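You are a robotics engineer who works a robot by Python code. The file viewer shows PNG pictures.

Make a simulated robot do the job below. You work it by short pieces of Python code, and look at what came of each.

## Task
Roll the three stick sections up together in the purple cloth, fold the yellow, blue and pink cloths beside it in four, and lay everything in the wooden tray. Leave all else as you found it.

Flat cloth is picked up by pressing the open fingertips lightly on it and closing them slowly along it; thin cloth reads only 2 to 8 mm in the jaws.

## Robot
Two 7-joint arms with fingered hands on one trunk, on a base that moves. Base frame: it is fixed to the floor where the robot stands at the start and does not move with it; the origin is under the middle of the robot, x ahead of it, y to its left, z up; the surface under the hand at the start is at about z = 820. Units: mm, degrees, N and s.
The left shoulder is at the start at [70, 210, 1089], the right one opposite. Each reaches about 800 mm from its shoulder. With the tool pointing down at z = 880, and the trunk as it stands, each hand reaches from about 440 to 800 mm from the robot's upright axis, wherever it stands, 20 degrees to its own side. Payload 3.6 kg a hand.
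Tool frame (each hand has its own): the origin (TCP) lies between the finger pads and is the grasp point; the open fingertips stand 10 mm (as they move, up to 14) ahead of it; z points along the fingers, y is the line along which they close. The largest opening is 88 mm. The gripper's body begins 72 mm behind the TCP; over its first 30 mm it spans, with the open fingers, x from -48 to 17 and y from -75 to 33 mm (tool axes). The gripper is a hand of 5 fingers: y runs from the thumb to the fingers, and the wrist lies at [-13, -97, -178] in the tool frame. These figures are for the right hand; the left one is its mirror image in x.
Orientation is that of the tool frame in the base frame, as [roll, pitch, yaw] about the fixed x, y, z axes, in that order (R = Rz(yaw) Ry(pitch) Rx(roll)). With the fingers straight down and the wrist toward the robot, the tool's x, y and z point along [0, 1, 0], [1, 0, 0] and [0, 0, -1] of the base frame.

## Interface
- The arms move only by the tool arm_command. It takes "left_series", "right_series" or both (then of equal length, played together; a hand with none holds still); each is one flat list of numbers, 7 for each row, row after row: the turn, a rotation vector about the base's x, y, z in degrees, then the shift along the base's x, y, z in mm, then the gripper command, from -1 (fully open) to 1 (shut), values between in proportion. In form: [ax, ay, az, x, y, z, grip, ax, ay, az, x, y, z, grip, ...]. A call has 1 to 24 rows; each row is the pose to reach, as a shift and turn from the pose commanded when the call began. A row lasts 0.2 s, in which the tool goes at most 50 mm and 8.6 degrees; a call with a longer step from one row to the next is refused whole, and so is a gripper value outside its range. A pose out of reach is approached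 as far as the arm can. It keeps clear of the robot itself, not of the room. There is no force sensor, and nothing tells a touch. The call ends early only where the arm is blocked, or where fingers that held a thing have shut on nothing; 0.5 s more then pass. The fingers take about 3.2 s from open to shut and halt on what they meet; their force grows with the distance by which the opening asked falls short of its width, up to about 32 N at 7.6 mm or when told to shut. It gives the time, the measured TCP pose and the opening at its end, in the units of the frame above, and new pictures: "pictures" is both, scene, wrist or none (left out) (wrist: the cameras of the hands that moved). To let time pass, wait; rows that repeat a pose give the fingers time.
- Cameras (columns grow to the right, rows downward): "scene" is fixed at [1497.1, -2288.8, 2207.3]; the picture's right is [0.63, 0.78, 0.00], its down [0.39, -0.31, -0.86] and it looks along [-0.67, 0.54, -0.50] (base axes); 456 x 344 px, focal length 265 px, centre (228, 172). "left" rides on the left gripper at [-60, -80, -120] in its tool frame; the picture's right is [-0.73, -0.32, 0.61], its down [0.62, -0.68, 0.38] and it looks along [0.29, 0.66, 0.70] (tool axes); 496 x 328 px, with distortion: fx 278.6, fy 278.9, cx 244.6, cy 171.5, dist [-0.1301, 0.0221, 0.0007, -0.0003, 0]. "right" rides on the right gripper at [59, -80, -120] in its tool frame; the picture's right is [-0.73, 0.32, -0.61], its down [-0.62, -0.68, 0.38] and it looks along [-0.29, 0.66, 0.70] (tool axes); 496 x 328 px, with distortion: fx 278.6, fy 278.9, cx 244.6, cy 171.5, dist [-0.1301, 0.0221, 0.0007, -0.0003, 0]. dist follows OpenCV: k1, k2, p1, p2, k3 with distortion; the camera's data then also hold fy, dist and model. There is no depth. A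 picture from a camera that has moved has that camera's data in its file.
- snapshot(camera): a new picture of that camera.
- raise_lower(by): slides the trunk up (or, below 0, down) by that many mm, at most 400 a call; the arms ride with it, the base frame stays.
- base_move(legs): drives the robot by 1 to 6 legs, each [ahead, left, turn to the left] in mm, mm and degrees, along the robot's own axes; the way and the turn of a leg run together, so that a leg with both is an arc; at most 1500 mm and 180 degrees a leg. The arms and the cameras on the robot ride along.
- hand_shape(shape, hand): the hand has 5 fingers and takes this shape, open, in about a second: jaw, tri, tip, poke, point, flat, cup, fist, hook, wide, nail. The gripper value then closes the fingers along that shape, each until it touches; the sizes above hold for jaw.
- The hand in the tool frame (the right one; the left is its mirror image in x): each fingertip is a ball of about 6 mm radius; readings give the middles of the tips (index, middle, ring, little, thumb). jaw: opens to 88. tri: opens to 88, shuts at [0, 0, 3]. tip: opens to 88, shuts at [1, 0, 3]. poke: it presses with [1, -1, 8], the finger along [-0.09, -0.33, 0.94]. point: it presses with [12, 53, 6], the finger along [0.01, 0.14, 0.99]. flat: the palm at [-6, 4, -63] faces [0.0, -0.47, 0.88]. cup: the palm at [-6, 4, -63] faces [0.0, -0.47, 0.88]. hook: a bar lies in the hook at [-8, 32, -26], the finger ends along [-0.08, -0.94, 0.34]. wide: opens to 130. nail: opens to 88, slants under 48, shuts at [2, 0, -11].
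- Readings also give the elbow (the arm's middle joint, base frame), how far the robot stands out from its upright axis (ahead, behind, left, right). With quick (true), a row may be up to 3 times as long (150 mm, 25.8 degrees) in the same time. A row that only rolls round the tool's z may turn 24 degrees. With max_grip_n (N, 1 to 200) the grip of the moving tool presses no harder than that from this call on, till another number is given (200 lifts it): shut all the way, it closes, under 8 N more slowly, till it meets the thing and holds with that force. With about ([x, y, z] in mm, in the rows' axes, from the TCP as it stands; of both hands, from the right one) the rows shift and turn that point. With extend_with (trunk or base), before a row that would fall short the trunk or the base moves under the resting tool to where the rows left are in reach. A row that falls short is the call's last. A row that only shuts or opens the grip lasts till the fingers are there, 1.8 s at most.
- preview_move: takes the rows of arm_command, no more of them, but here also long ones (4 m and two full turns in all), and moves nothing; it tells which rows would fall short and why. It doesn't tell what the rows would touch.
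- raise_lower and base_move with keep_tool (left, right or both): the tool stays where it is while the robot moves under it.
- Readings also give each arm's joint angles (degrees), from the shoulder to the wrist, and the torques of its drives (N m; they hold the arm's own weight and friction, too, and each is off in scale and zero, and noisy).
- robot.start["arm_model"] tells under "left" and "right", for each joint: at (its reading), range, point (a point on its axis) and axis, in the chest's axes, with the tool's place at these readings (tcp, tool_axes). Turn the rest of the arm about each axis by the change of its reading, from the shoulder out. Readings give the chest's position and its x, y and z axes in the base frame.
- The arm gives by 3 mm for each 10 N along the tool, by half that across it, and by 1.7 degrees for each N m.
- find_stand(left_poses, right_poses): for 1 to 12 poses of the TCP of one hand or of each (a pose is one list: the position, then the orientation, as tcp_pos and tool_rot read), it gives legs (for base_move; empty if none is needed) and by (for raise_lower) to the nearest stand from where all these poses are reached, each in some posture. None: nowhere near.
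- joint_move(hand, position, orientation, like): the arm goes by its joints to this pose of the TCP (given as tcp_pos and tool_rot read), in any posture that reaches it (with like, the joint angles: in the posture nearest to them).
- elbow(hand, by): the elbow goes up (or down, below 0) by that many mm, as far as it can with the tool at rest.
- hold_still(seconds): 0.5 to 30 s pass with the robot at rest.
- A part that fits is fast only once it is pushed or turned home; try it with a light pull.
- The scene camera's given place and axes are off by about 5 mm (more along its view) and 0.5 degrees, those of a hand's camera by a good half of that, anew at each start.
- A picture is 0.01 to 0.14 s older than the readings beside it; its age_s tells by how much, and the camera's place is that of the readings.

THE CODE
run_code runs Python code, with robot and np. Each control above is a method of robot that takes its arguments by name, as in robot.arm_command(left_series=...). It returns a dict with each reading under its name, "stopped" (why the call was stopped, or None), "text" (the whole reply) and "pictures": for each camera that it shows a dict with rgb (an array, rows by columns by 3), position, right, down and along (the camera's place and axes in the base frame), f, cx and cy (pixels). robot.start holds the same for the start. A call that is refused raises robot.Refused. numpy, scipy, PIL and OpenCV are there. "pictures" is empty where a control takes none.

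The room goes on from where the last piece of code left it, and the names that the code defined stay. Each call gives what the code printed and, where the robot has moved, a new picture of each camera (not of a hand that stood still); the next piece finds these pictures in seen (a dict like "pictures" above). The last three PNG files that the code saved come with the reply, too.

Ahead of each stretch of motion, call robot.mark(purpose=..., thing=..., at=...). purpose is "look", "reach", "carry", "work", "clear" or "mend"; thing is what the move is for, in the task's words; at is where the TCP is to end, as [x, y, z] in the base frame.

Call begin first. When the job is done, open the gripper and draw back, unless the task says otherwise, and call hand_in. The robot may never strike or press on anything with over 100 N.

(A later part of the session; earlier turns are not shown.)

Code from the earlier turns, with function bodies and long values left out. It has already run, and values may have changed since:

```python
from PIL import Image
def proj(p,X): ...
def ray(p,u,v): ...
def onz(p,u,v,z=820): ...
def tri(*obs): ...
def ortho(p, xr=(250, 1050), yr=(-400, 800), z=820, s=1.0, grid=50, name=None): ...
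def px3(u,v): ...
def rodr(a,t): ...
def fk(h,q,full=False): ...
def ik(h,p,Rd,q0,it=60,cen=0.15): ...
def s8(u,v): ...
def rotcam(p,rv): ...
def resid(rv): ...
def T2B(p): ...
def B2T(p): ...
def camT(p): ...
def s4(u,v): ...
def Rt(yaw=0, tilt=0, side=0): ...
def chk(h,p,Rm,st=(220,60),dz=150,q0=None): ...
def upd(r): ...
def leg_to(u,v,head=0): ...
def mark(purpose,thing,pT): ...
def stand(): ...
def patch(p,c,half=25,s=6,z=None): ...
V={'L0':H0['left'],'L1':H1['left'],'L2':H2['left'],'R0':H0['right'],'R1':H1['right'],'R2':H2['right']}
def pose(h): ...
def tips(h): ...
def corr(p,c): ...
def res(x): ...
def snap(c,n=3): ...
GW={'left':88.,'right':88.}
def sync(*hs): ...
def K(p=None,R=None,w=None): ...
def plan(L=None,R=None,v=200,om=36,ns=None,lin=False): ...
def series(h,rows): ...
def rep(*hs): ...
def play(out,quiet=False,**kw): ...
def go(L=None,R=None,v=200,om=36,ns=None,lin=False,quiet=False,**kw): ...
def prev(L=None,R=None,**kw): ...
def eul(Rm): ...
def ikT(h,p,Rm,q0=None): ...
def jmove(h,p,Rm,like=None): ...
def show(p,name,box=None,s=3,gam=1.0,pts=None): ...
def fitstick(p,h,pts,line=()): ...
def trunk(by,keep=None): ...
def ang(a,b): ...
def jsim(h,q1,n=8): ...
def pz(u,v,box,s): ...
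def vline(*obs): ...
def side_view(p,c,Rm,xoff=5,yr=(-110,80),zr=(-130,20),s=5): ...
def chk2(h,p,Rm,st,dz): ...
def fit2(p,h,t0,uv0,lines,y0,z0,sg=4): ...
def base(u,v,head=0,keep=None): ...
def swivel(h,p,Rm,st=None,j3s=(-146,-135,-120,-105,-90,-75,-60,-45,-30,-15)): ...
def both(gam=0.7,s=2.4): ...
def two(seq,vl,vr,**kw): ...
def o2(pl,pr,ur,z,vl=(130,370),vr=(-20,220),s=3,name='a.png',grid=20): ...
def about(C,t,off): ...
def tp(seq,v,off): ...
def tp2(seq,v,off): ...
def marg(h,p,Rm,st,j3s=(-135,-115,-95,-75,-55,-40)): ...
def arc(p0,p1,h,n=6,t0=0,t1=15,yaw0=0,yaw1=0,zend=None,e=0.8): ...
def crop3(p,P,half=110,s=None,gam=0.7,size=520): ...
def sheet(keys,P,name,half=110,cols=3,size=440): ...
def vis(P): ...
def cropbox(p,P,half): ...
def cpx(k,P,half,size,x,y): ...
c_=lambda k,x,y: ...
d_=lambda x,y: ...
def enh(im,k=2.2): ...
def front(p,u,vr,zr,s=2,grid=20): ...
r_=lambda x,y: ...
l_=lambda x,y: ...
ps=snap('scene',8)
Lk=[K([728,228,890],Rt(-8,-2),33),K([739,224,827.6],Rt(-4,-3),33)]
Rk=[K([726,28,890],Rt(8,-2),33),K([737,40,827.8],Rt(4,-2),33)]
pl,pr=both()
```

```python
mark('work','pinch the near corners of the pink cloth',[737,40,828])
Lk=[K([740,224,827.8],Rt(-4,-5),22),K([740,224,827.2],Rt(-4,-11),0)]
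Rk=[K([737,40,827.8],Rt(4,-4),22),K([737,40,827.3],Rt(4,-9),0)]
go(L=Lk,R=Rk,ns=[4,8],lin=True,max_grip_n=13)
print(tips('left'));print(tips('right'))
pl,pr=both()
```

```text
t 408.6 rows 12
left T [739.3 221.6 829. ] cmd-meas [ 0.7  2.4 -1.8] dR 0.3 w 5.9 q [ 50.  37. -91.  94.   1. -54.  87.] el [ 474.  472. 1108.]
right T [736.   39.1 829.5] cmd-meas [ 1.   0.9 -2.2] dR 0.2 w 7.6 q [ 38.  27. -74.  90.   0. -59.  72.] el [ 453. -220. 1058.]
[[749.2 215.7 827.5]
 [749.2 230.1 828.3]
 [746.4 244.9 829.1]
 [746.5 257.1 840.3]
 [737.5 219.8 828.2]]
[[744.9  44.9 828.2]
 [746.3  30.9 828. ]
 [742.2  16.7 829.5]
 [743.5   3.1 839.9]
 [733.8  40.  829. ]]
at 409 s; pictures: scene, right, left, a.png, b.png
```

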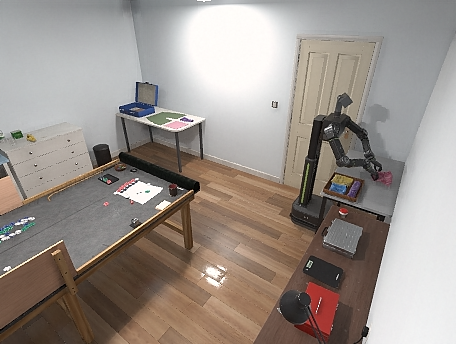

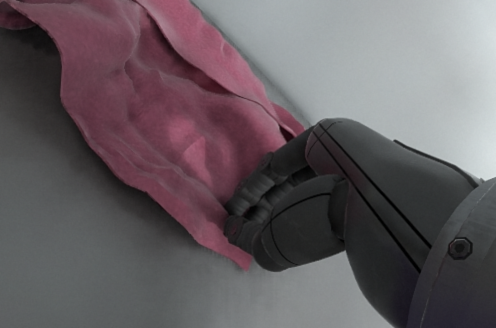

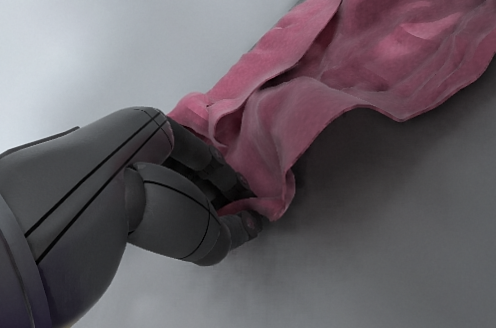

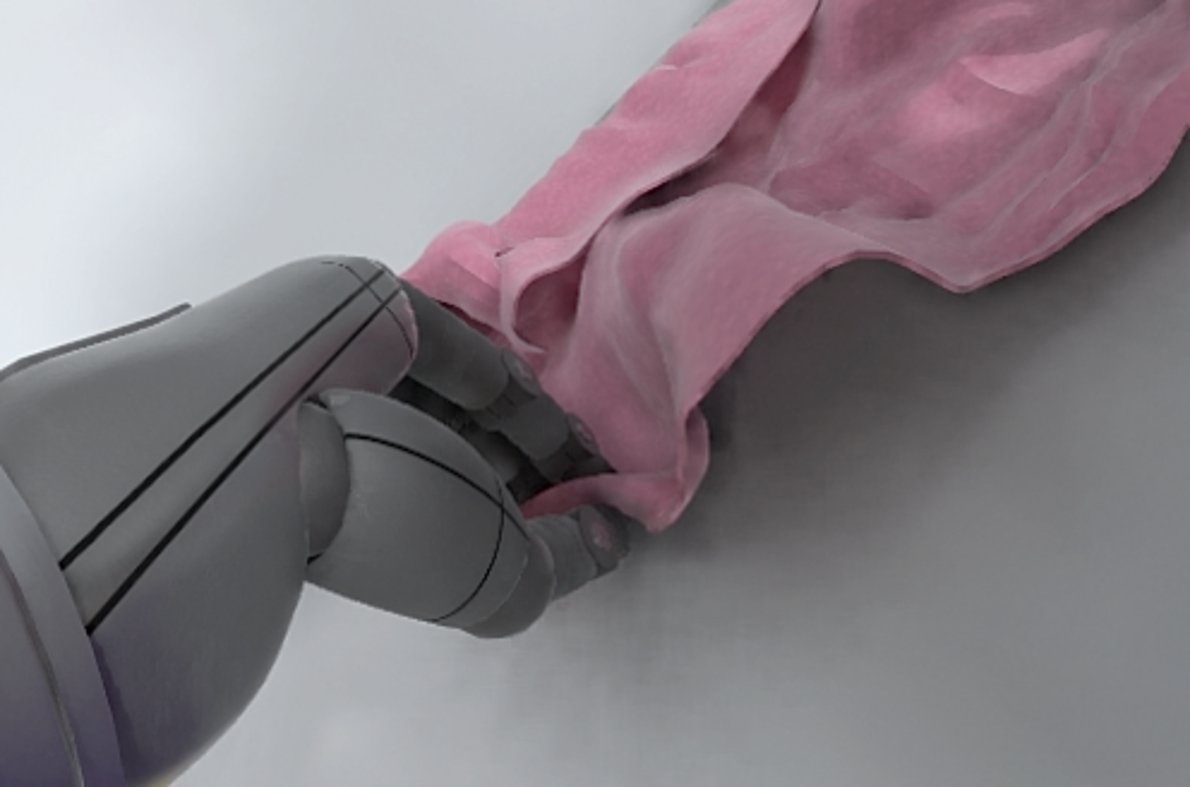

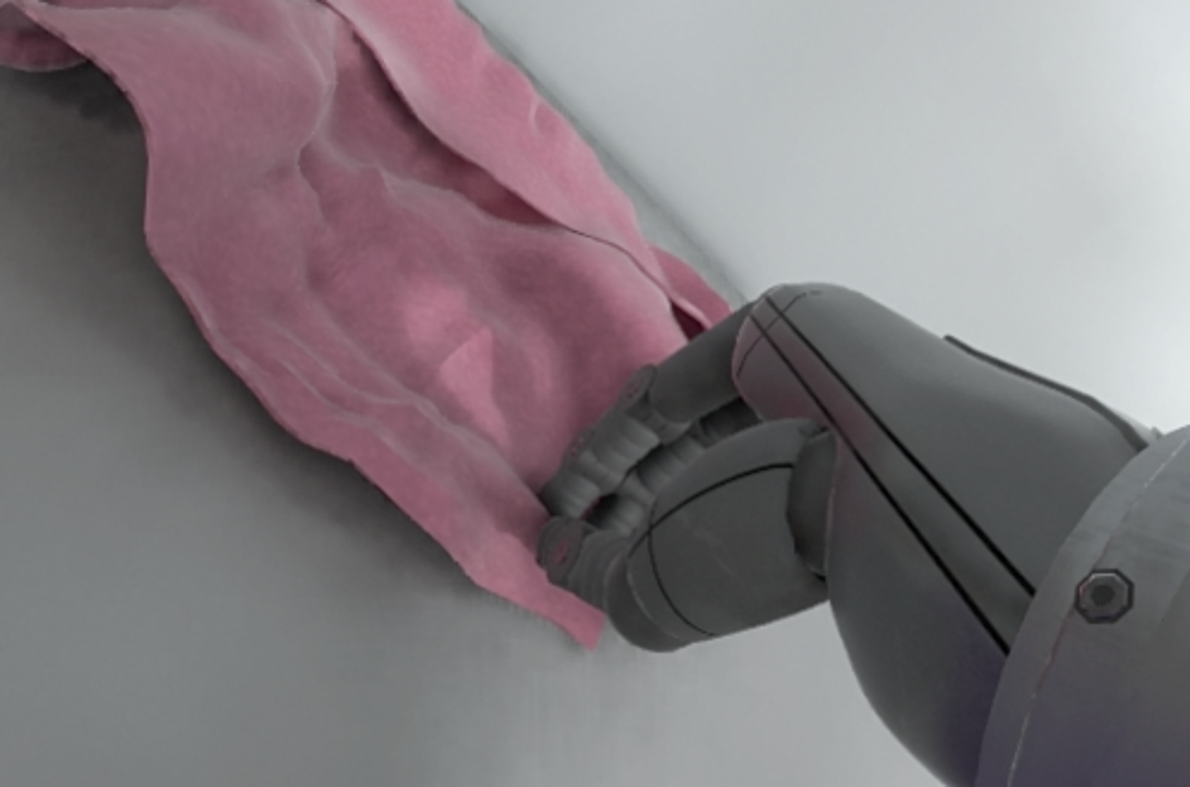

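```python
mark('work','lift the pink cloth by its near corners',[735,30,880])
try: go(L=[K([738,229,880],Rt(-8,-12))],R=[K([735,30,880],Rt(8,-12))],v=70)
except RuntimeError as e: print(e)
print(tips('right'))
pl,pr=both();show(pr,'c.png',box=(170,160,290,280),gam=0.5,s=7)
```

```text
t 411.1 rows 4
left T [738.6 227.3 879.7] cmd-meas [-0.6  1.7  0.3] dR 0.3 w 4.3 q [ 55.  42. -91. 103.   6. -55.  83.] el [ 475.  497. 1136.]
right T [734.9  28.2 879. ] cmd-meas [0.1 1.8 1. ] dR 0.1 w 1.9 q [ 40.  33. -72. 101.   3. -61.  68.] el [ 452. -249. 1074.]
[[742.5  34.2 876.7]
 [742.6  20.3 877.7]
 [740.2   5.3 879.3]
 [741.6  -6.2 889.8]
 [736.2  28.4 881.6]]
at 411 s; pictures: scene, right, left, a.png, b.png, c.png
```

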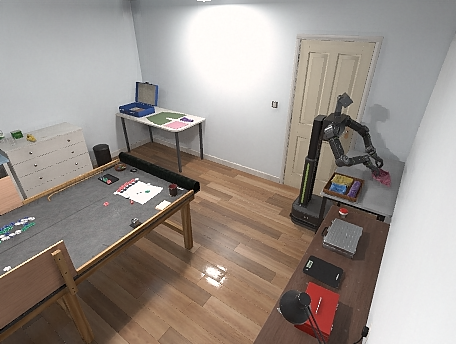

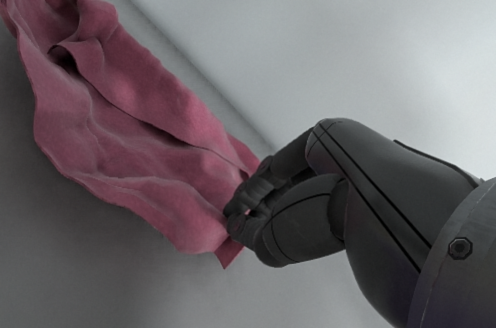

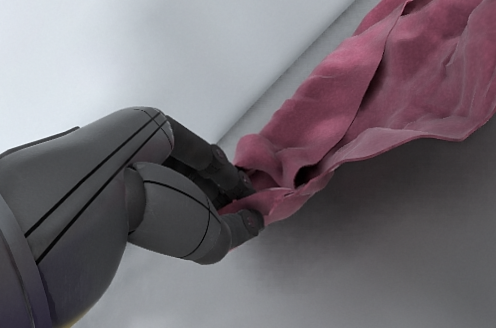

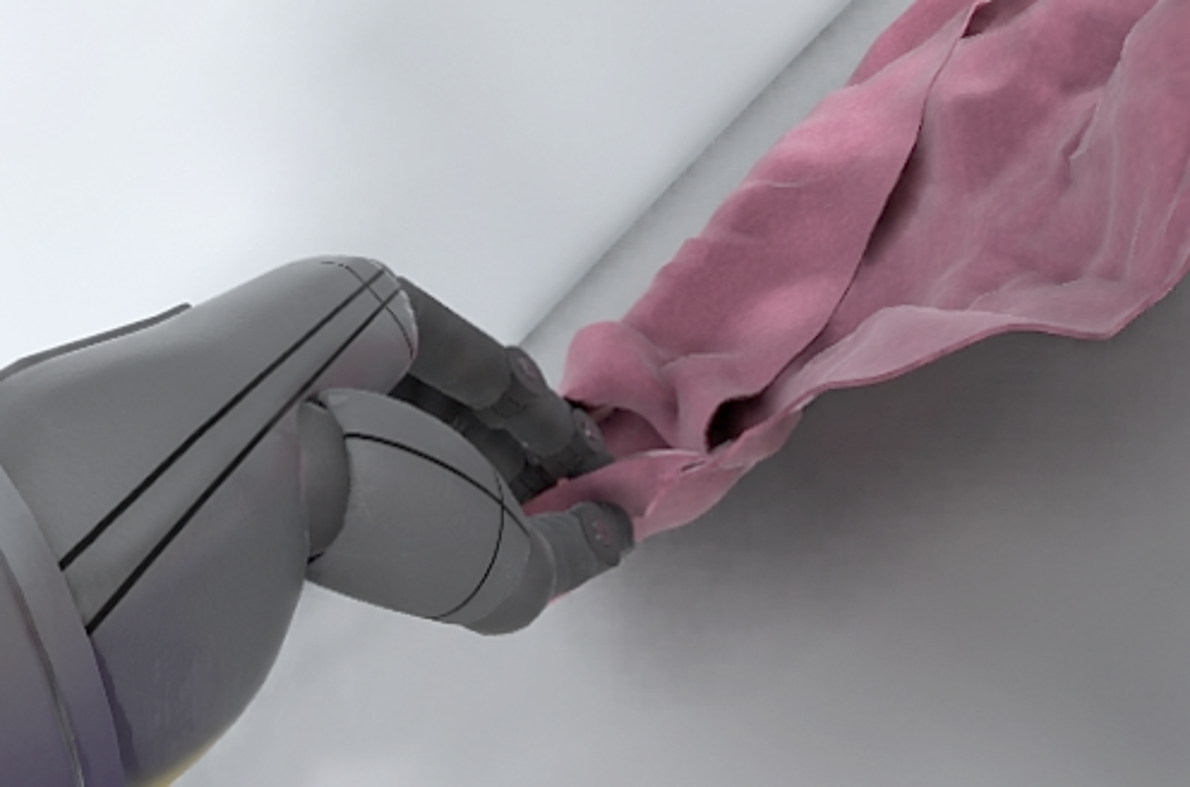

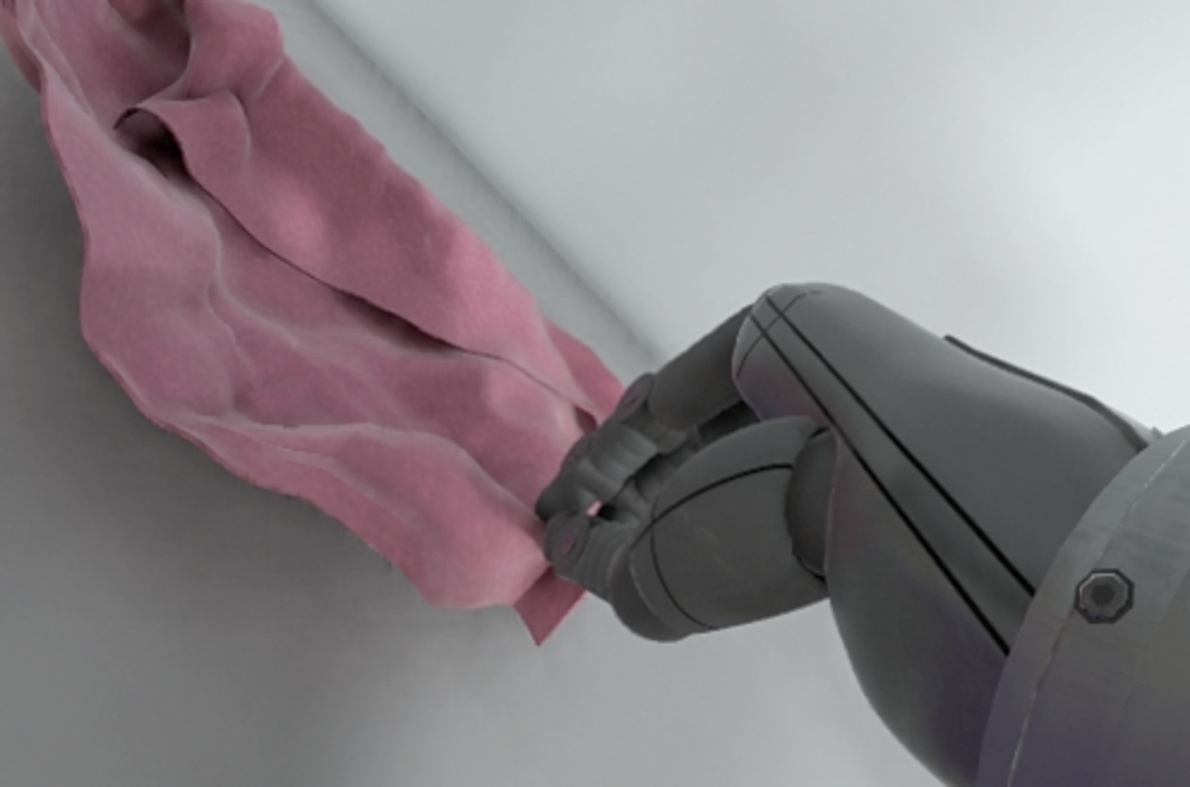

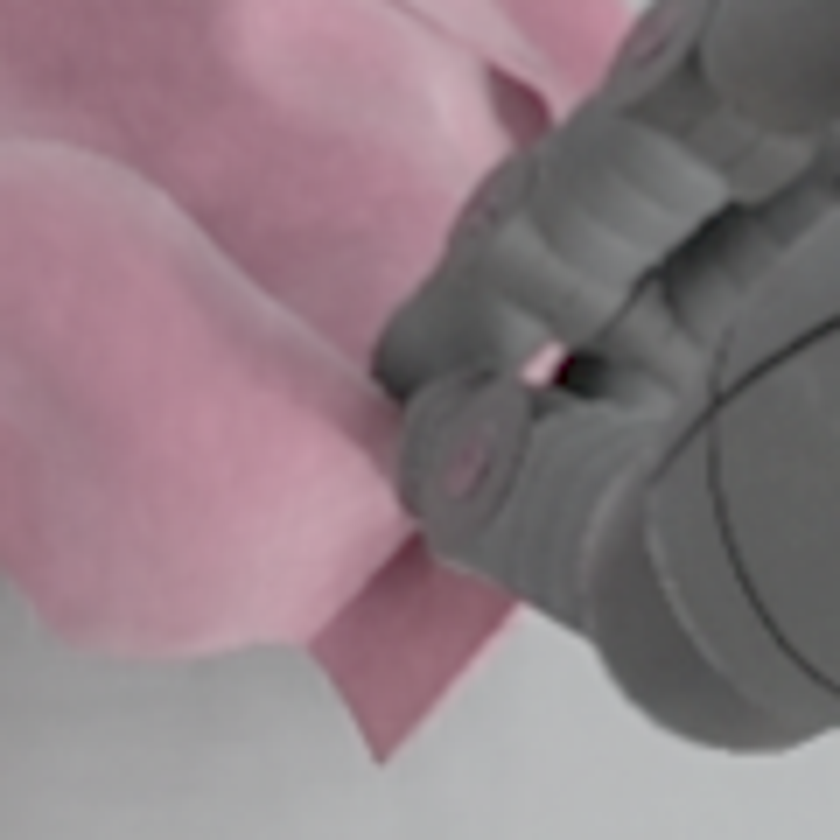

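```python
mark('mend','pink cloth: the right pinch is too shallow',[733,30,828])
try:
    go(R=[K([735,30,842],Rt(6,-6))],v=80)
    go(R=[K([733,30,850],Rt(6,-3),34)],ns=[5],lin=True)
except RuntimeError as e: print(e);GW['right']=34
pr=snap('right');show(pr,'a.png',gam=0.7,s=2.4)
ortho(pr,(670,810),(-20,120),826,s=5,grid=20,name='c.png');
```

```text
t 412.4 rows 3
right T [735.   28.6 841.6] cmd-meas [0.  1.4 0.4] dR 0.4 w 1.1 q [ 40.  29. -74.  93.   7. -60.  68.] el [ 458. -233. 1070.]
t 414.1 rows 5
right T [732.5  28.1 849.1] cmd-meas [0.5 1.9 0.9] dR 0.1 w 32.7 q [ 42.  29. -73.  94.  12. -63.  65.] el [ 464. -234. 1075.]
at 414 s; pictures: scene, right, a.png, c.png
```

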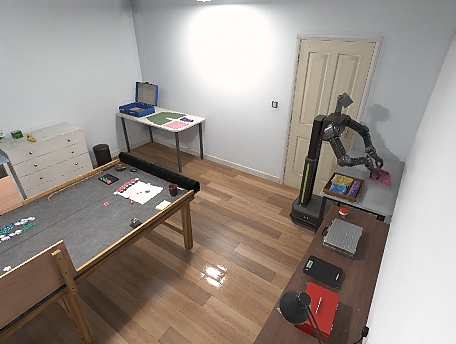

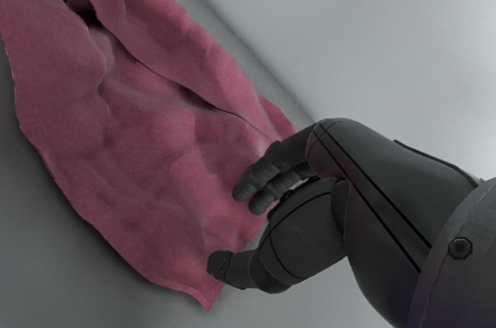

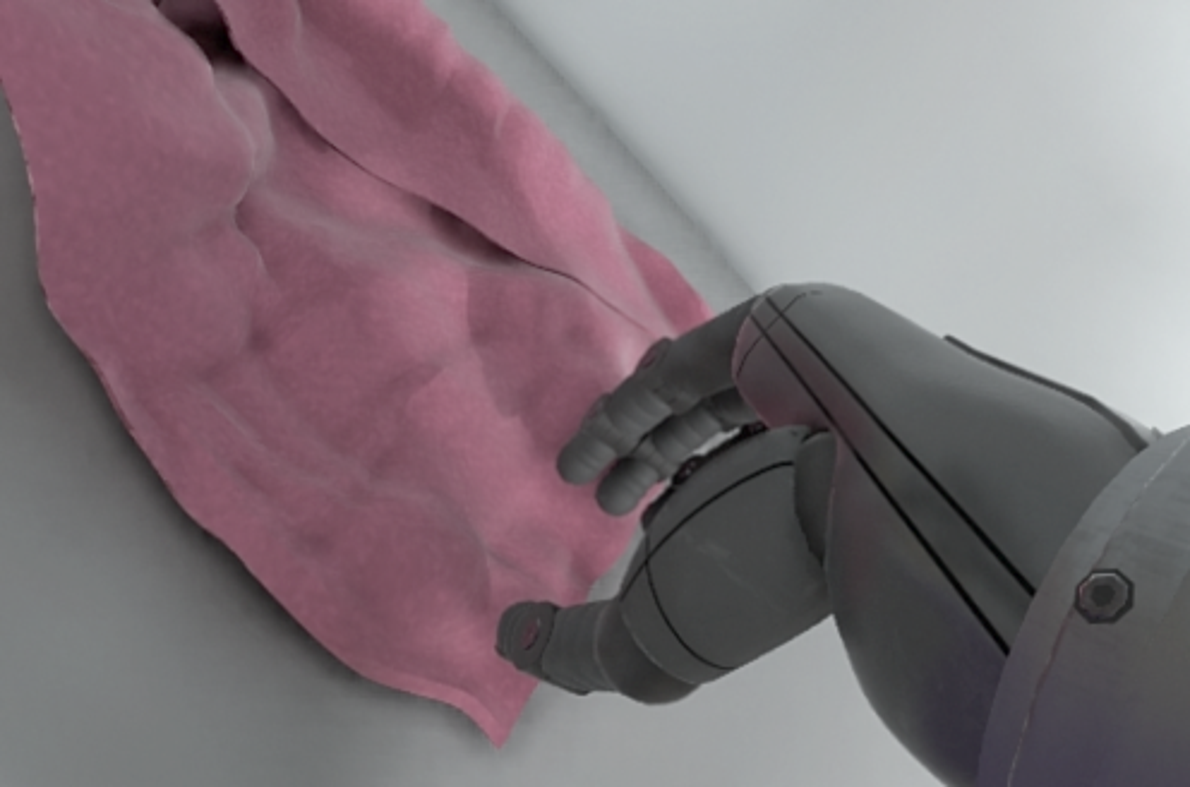

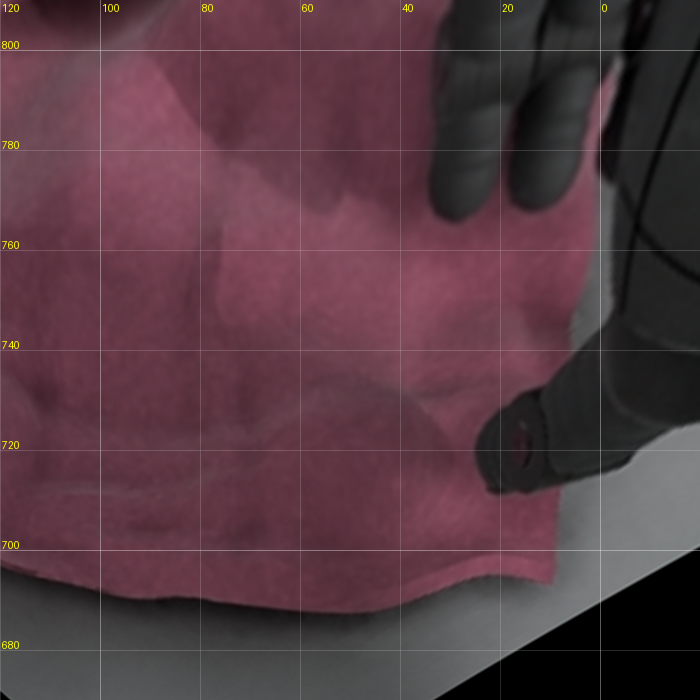

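```python
go(R=[K([713,32,846],Rt(4,-3),33),K([710,32,827.8],Rt(3,-3),33)],v=70)
print(tips('right'))
go(R=[K([710,32,827.6],Rt(3,-5),22),K([710,32,827.2],Rt(3,-11),0)],ns=[4,8],lin=True,max_grip_n=13)
print(tips('right'))
pr=snap('right');show(pr,'a.png',gam=0.7,s=2.4)
```

```text
t 415.5 rows 4
right T [709.4  30.4 831. ] cmd-meas [ 0.6  1.6 -3.2] dR 0.1 w 33.5 q [ 38.  29. -73.  95.   7. -65.  70.] el [ 449. -232. 1062.]
[[731.6  36.7 828.9]
 [732.1  22.7 828.7]
 [732.8   8.9 831.8]
 [736.   -3.9 842.5]
 [686.4  29.1 827.6]]
t 418.5 rows 12
right T [709.7  31.4 828.6] cmd-meas [ 0.3  0.6 -1.4] dR 0.3 w 7.3 q [ 35.  30. -75.  96.  -6. -62.  77.] el [ 437. -236. 1053.]
[[720.2  37.6 827.4]
 [720.   22.8 827.2]
 [715.2   8.8 829.7]
 [715.7  -5.3 839.3]
 [708.2  32.8 828.5]]
at 419 s; pictures: scene, right, a.png
```

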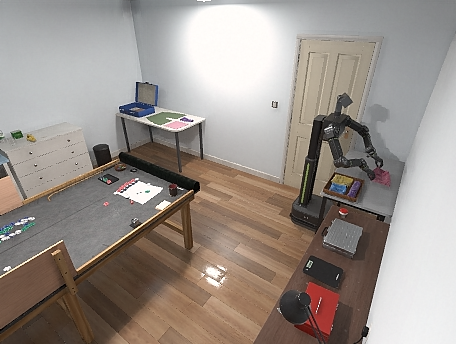

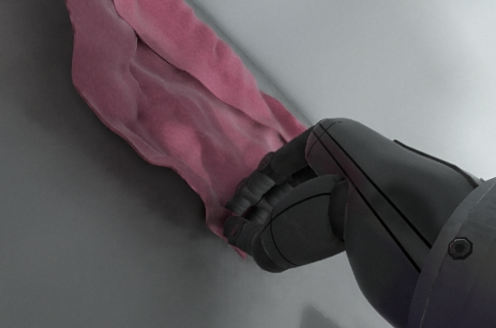

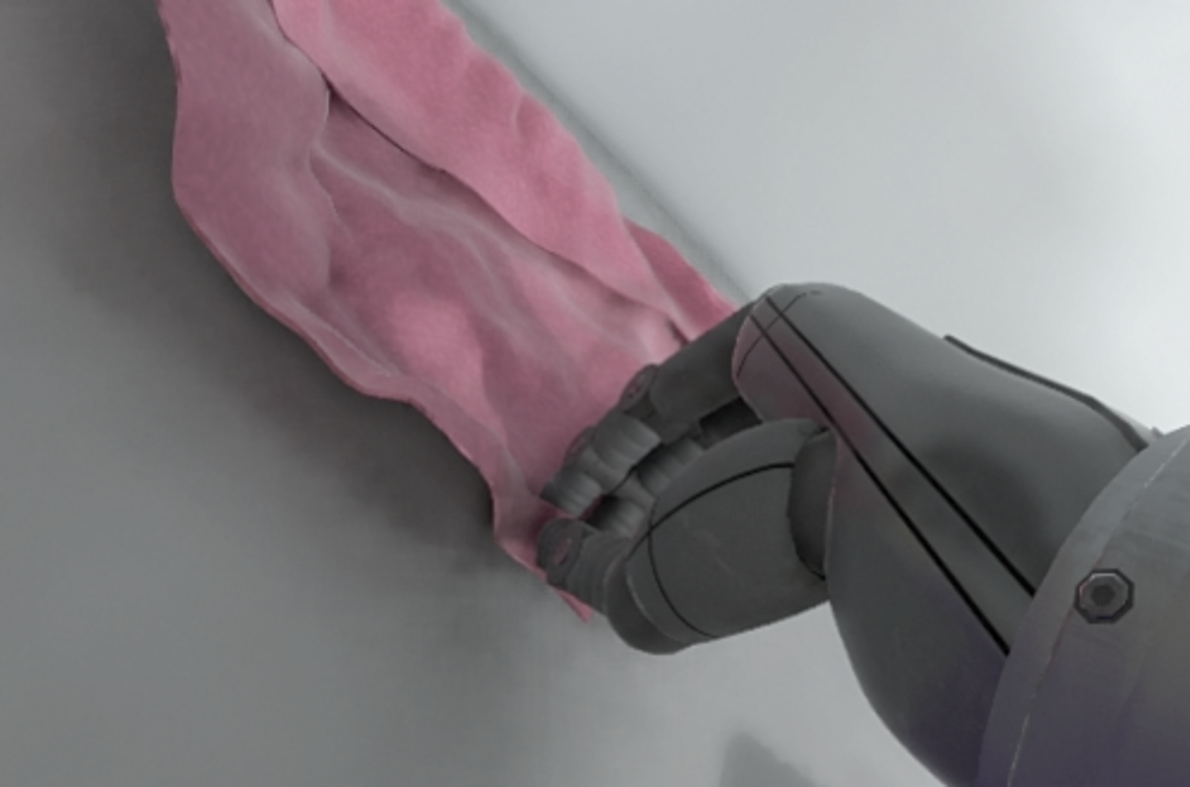

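```python
mark('work','lift the pink cloth by its near corners',[745,26,945])
go(L=[K([738,229,900],Rt(-10,-13)),K([748,231,950],Rt(-14,-15))],R=[K([722,30,875],Rt(8,-12)),K([746,27,950],Rt(14,-15))],v=90)
print(tips('right'))
pl,pr=both()
```

```text
t 420.8 rows 8
left T [748.3 229.  950. ] cmd-meas [-0.3  2.   0. ] dR 0.1 w 4.3 q [ 61.  48. -89. 111.  14. -53.  74.] el [ 473.  521. 1170.]
right T [745.7  25.1 949.3] cmd-meas [0.3 1.9 0.7] dR 0.1 w 6.8 q [ 47.  38. -72. 109.  11. -61.  63.] el [ 465. -275. 1108.]
[[755.   31.3 949.2]
 [757.5  18.7 948.5]
 [755.2   3.7 950.5]
 [755.1  -9.4 960.5]
 [743.9  26.2 949.1]]
at 421 s; pictures: scene, right, left, a.png, b.png
```

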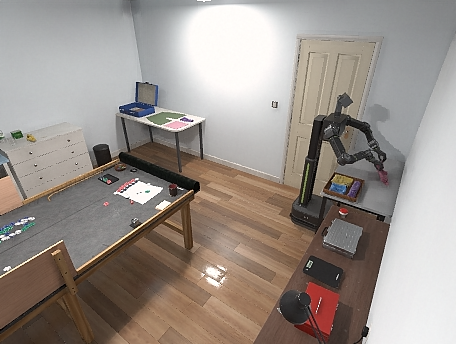

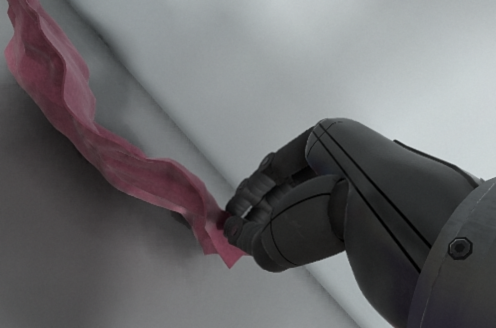

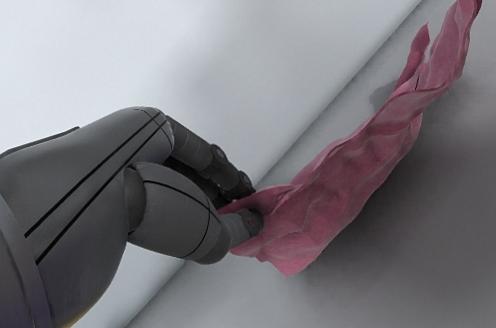

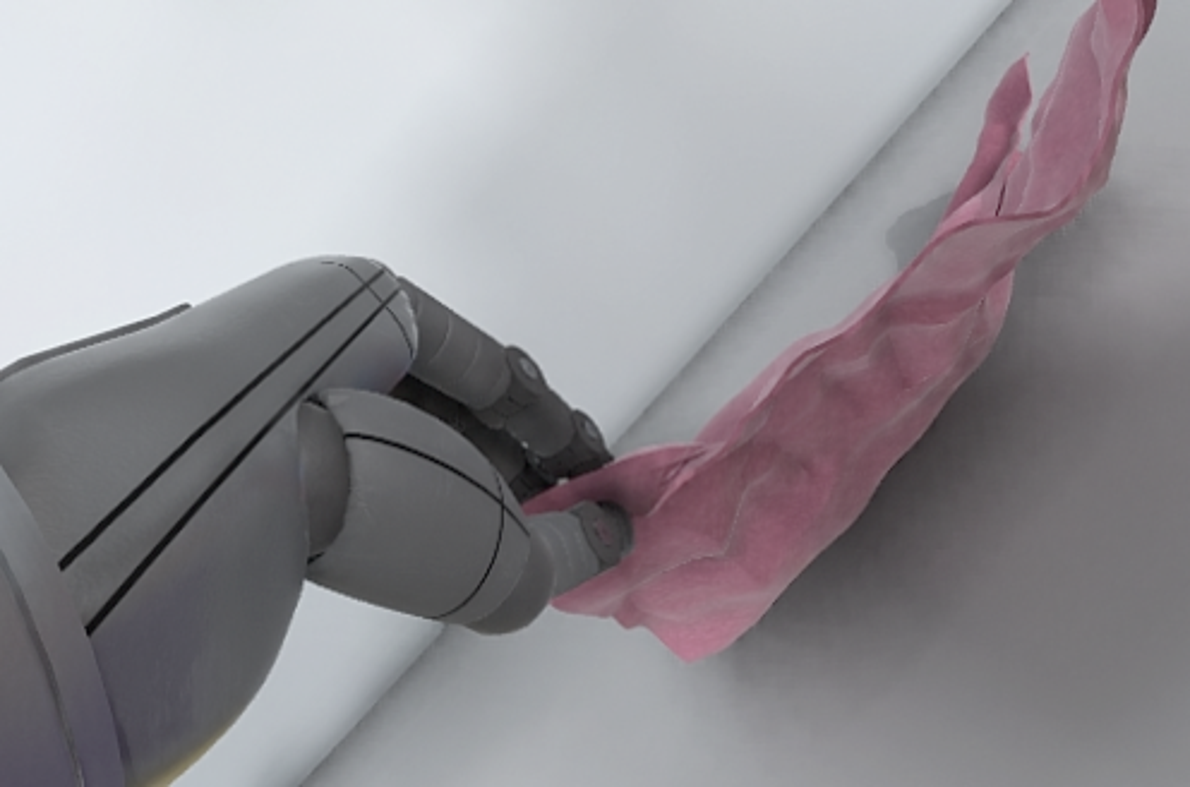

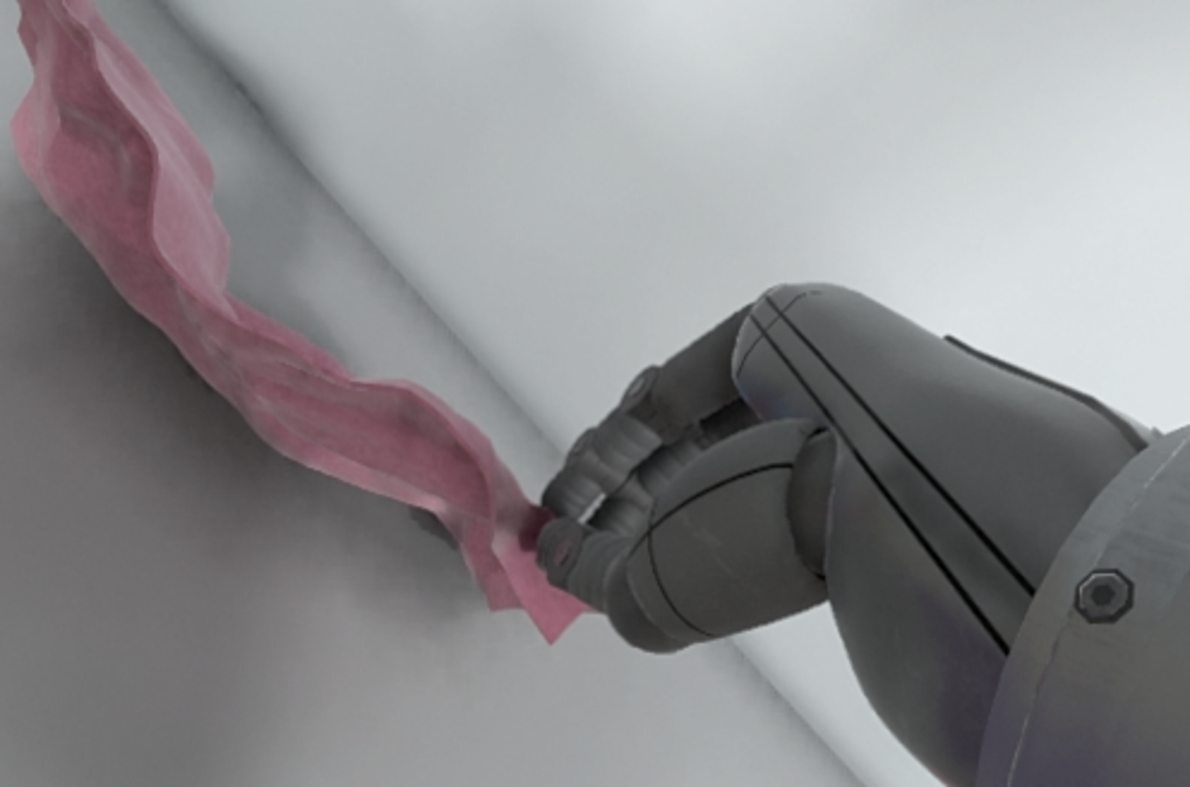

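```python
Lk=[K([765,228,1030],Rt(-24,-20)),K([790,224,1112],Rt(-32,-24))]
Rk=[K([765,14,1030],Rt(22,-20)),K([790,5,1112],Rt(28,-24))]
prev(L=Lk,R=Rk,v=110)
mark('work','let the pink cloth hang open',[790,5,1112])
go(L=Lk,R=Rk,v=110)
snap('left');pl,pr=both();V['L68'],V['R68']=pl,pr
Image.fromarray(np.hstack([front(pl,790,(-70,270),(800,1140)),front(pr,790,(-70,270),(800,1140))])).save('c.png')
```

```text
8 rows: every row is in reach
t 423.1 rows 8
left T [ 789.9  222.  1112.4] cmd-meas [ 0.1  2.  -0.4] dR 0.3 w 3.0 q [ 85.  54. -91. 111.  44. -35.  49.] el [ 475.  545. 1260.]
right T [ 789.9    3.2 1111.1] cmd-meas [0.1 1.8 0.9] dR 0.5 w 6.8 q [ 64.  48. -66. 112.  38. -49.  43.] el [ 478. -317. 1192.]
at 425 s; pictures: scene, right, left, a.png, b.png, c.png
```

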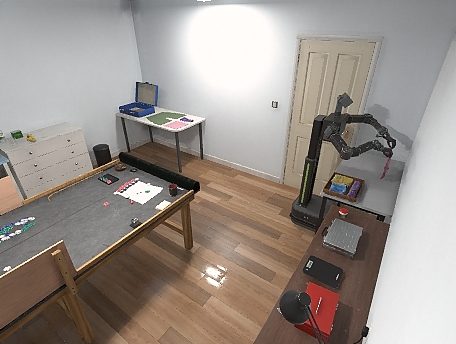

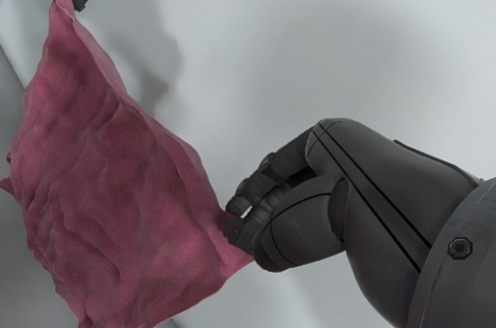

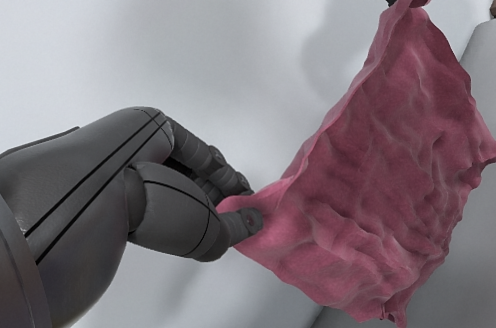

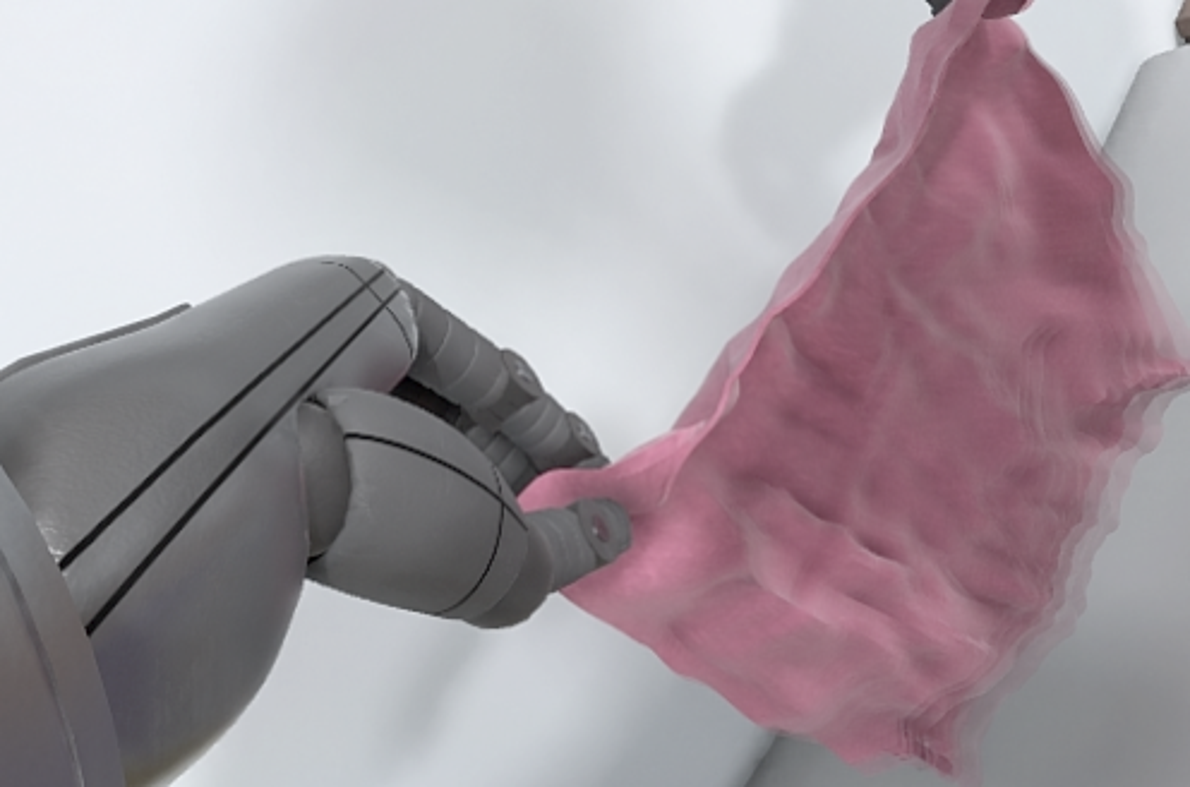

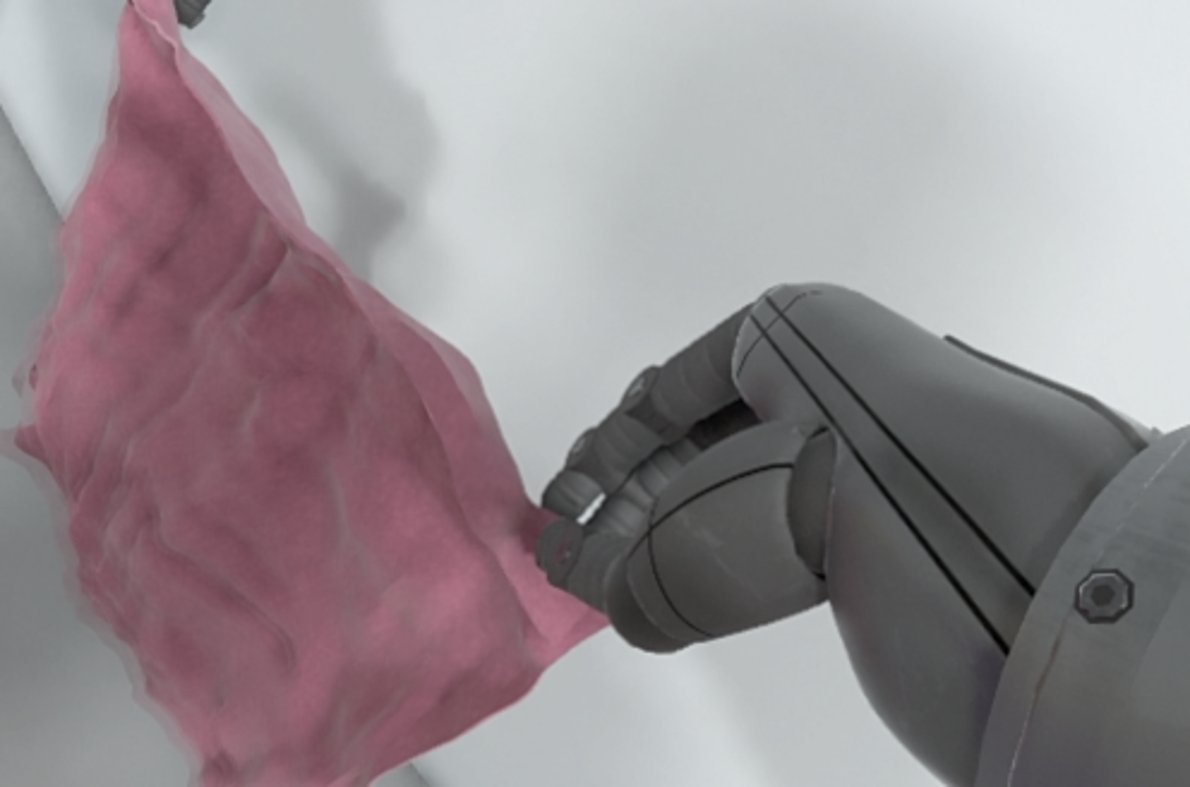

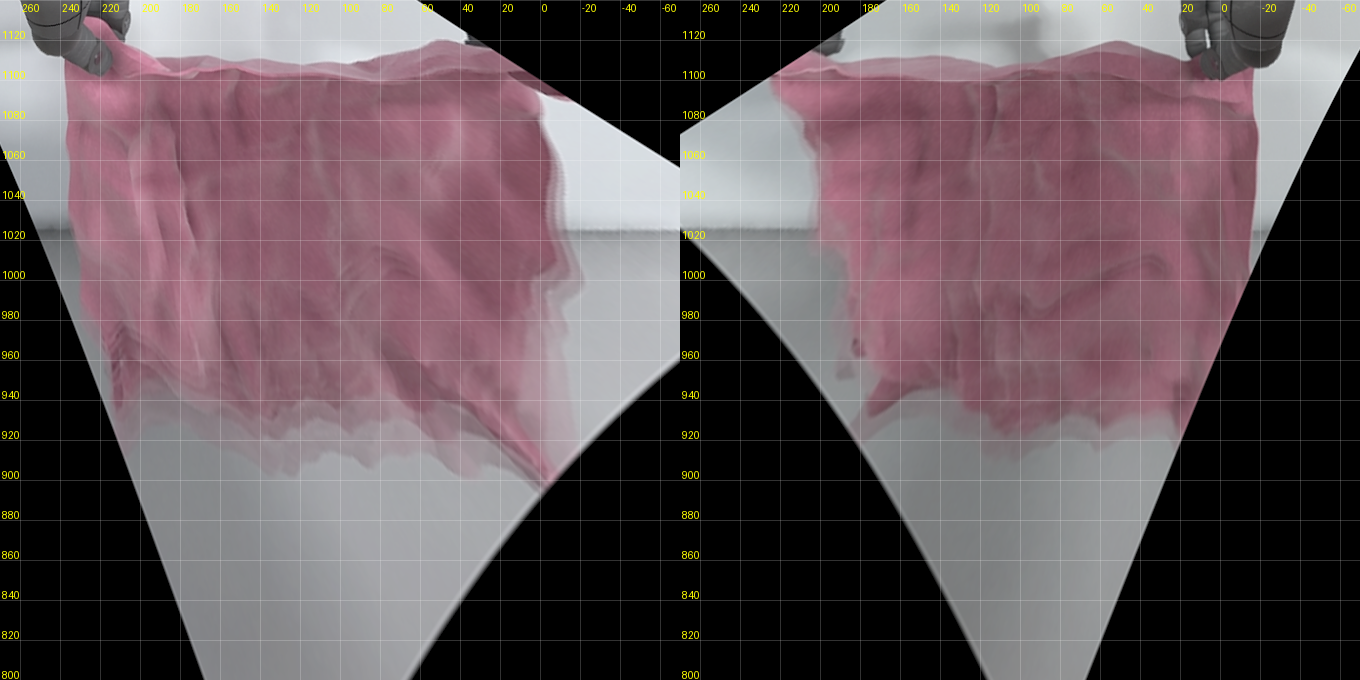

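```python
for i in range(3): snap('scene',2)
pl,pr=both();V['L68'],V['R68']=pl,pr
ps=snap('scene',10);show(ps,'c.png',box=(365,140,405,190),s=18,gam=0.8,pts=[np.array([790,v,z]) for z in (1112,1012,912,862) for v in (3,222)])
```

```text
at 426 s; pictures: a.png, b.png, c.png
```

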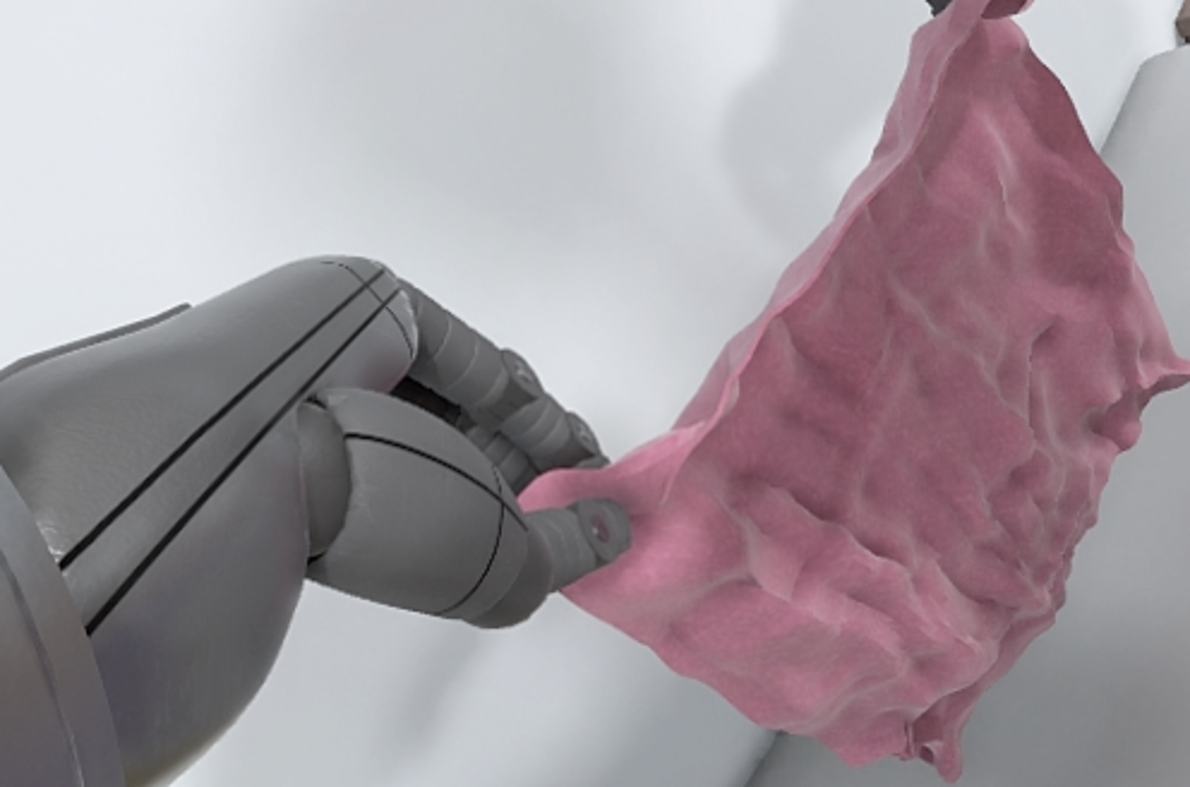

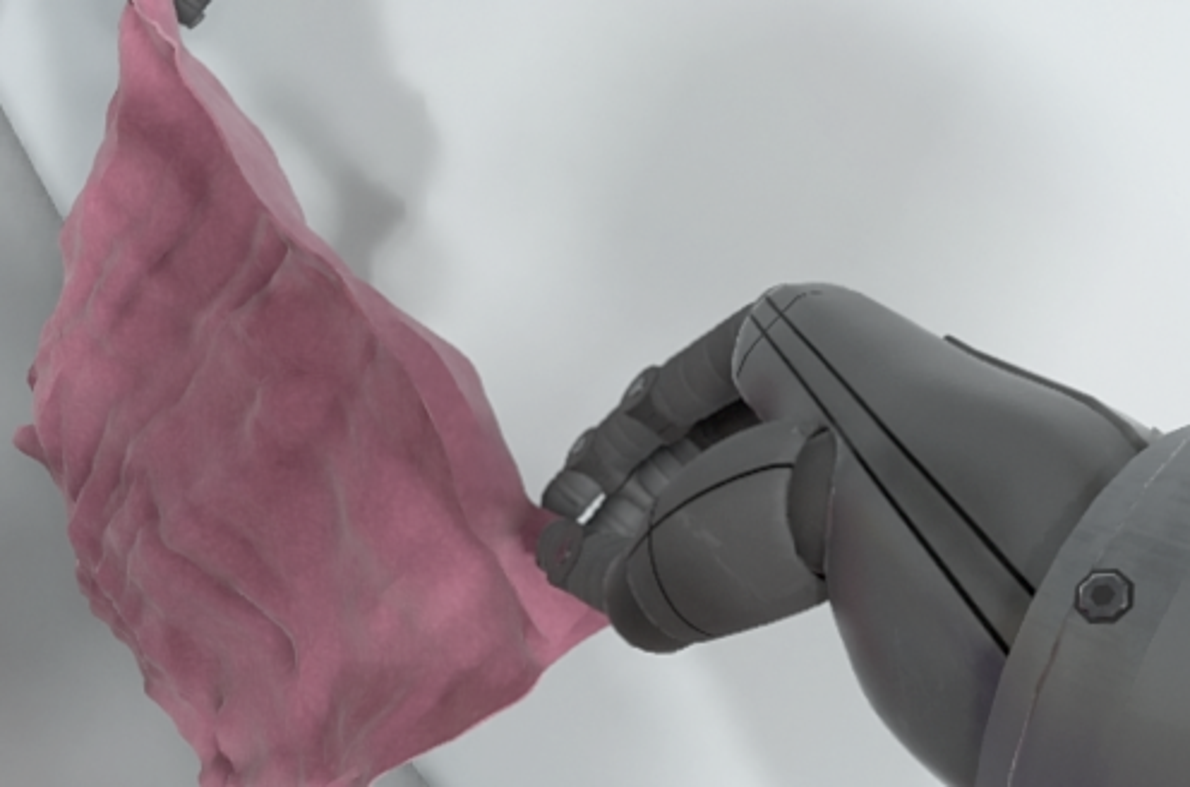

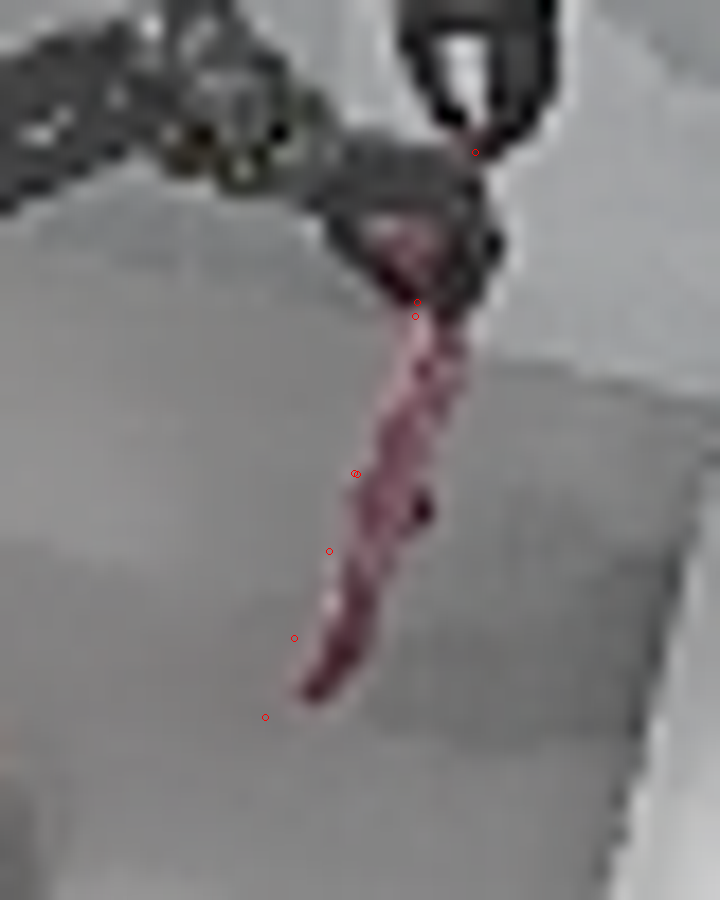

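```python
seq=[(825,1094,-26,28),(838,1064,-25,26),(786,1034,-22,24),(714,984,-18,22),(652,932,-14,20),(606,886,-10,18)]
Lk=[K([u,224,z],Rt(-y,t)) for u,z,t,y in seq];Rk=[K([u,6,z],Rt(y,t)) for u,z,t,y in seq]
prev(L=Lk,R=Rk,v=120)
mark('work','lay the pink cloth flat on the table',[606,6,886])
go(L=Lk,R=Rk,v=115)
pl,pr=both();V['L69'],V['R69']=pl,pr
o2(pl,pr,(600,880),823,vl=(20,280),vr=(-50,210),name='c.png',s=2.5)
```

```text
18 rows: every row is in reach
t 429.9 rows 18
left T [606.2 221.3 885.9] cmd-meas [-0.2  2.7  0.1] dR 0.3 w 3.0 q [ 46.  54. -93. 127.  -3. -61.  80.] el [ 420.  542. 1133.]
right T [605.4   4.4 885.5] cmd-meas [0.6 1.6 0.5] dR 0.2 w 6.8 q [ 30.  48. -75. 126.  -3. -63.  68.] el [ 387. -318. 1087.]
at 430 s; pictures: scene, right, left, a.png, b.png, c.png
```

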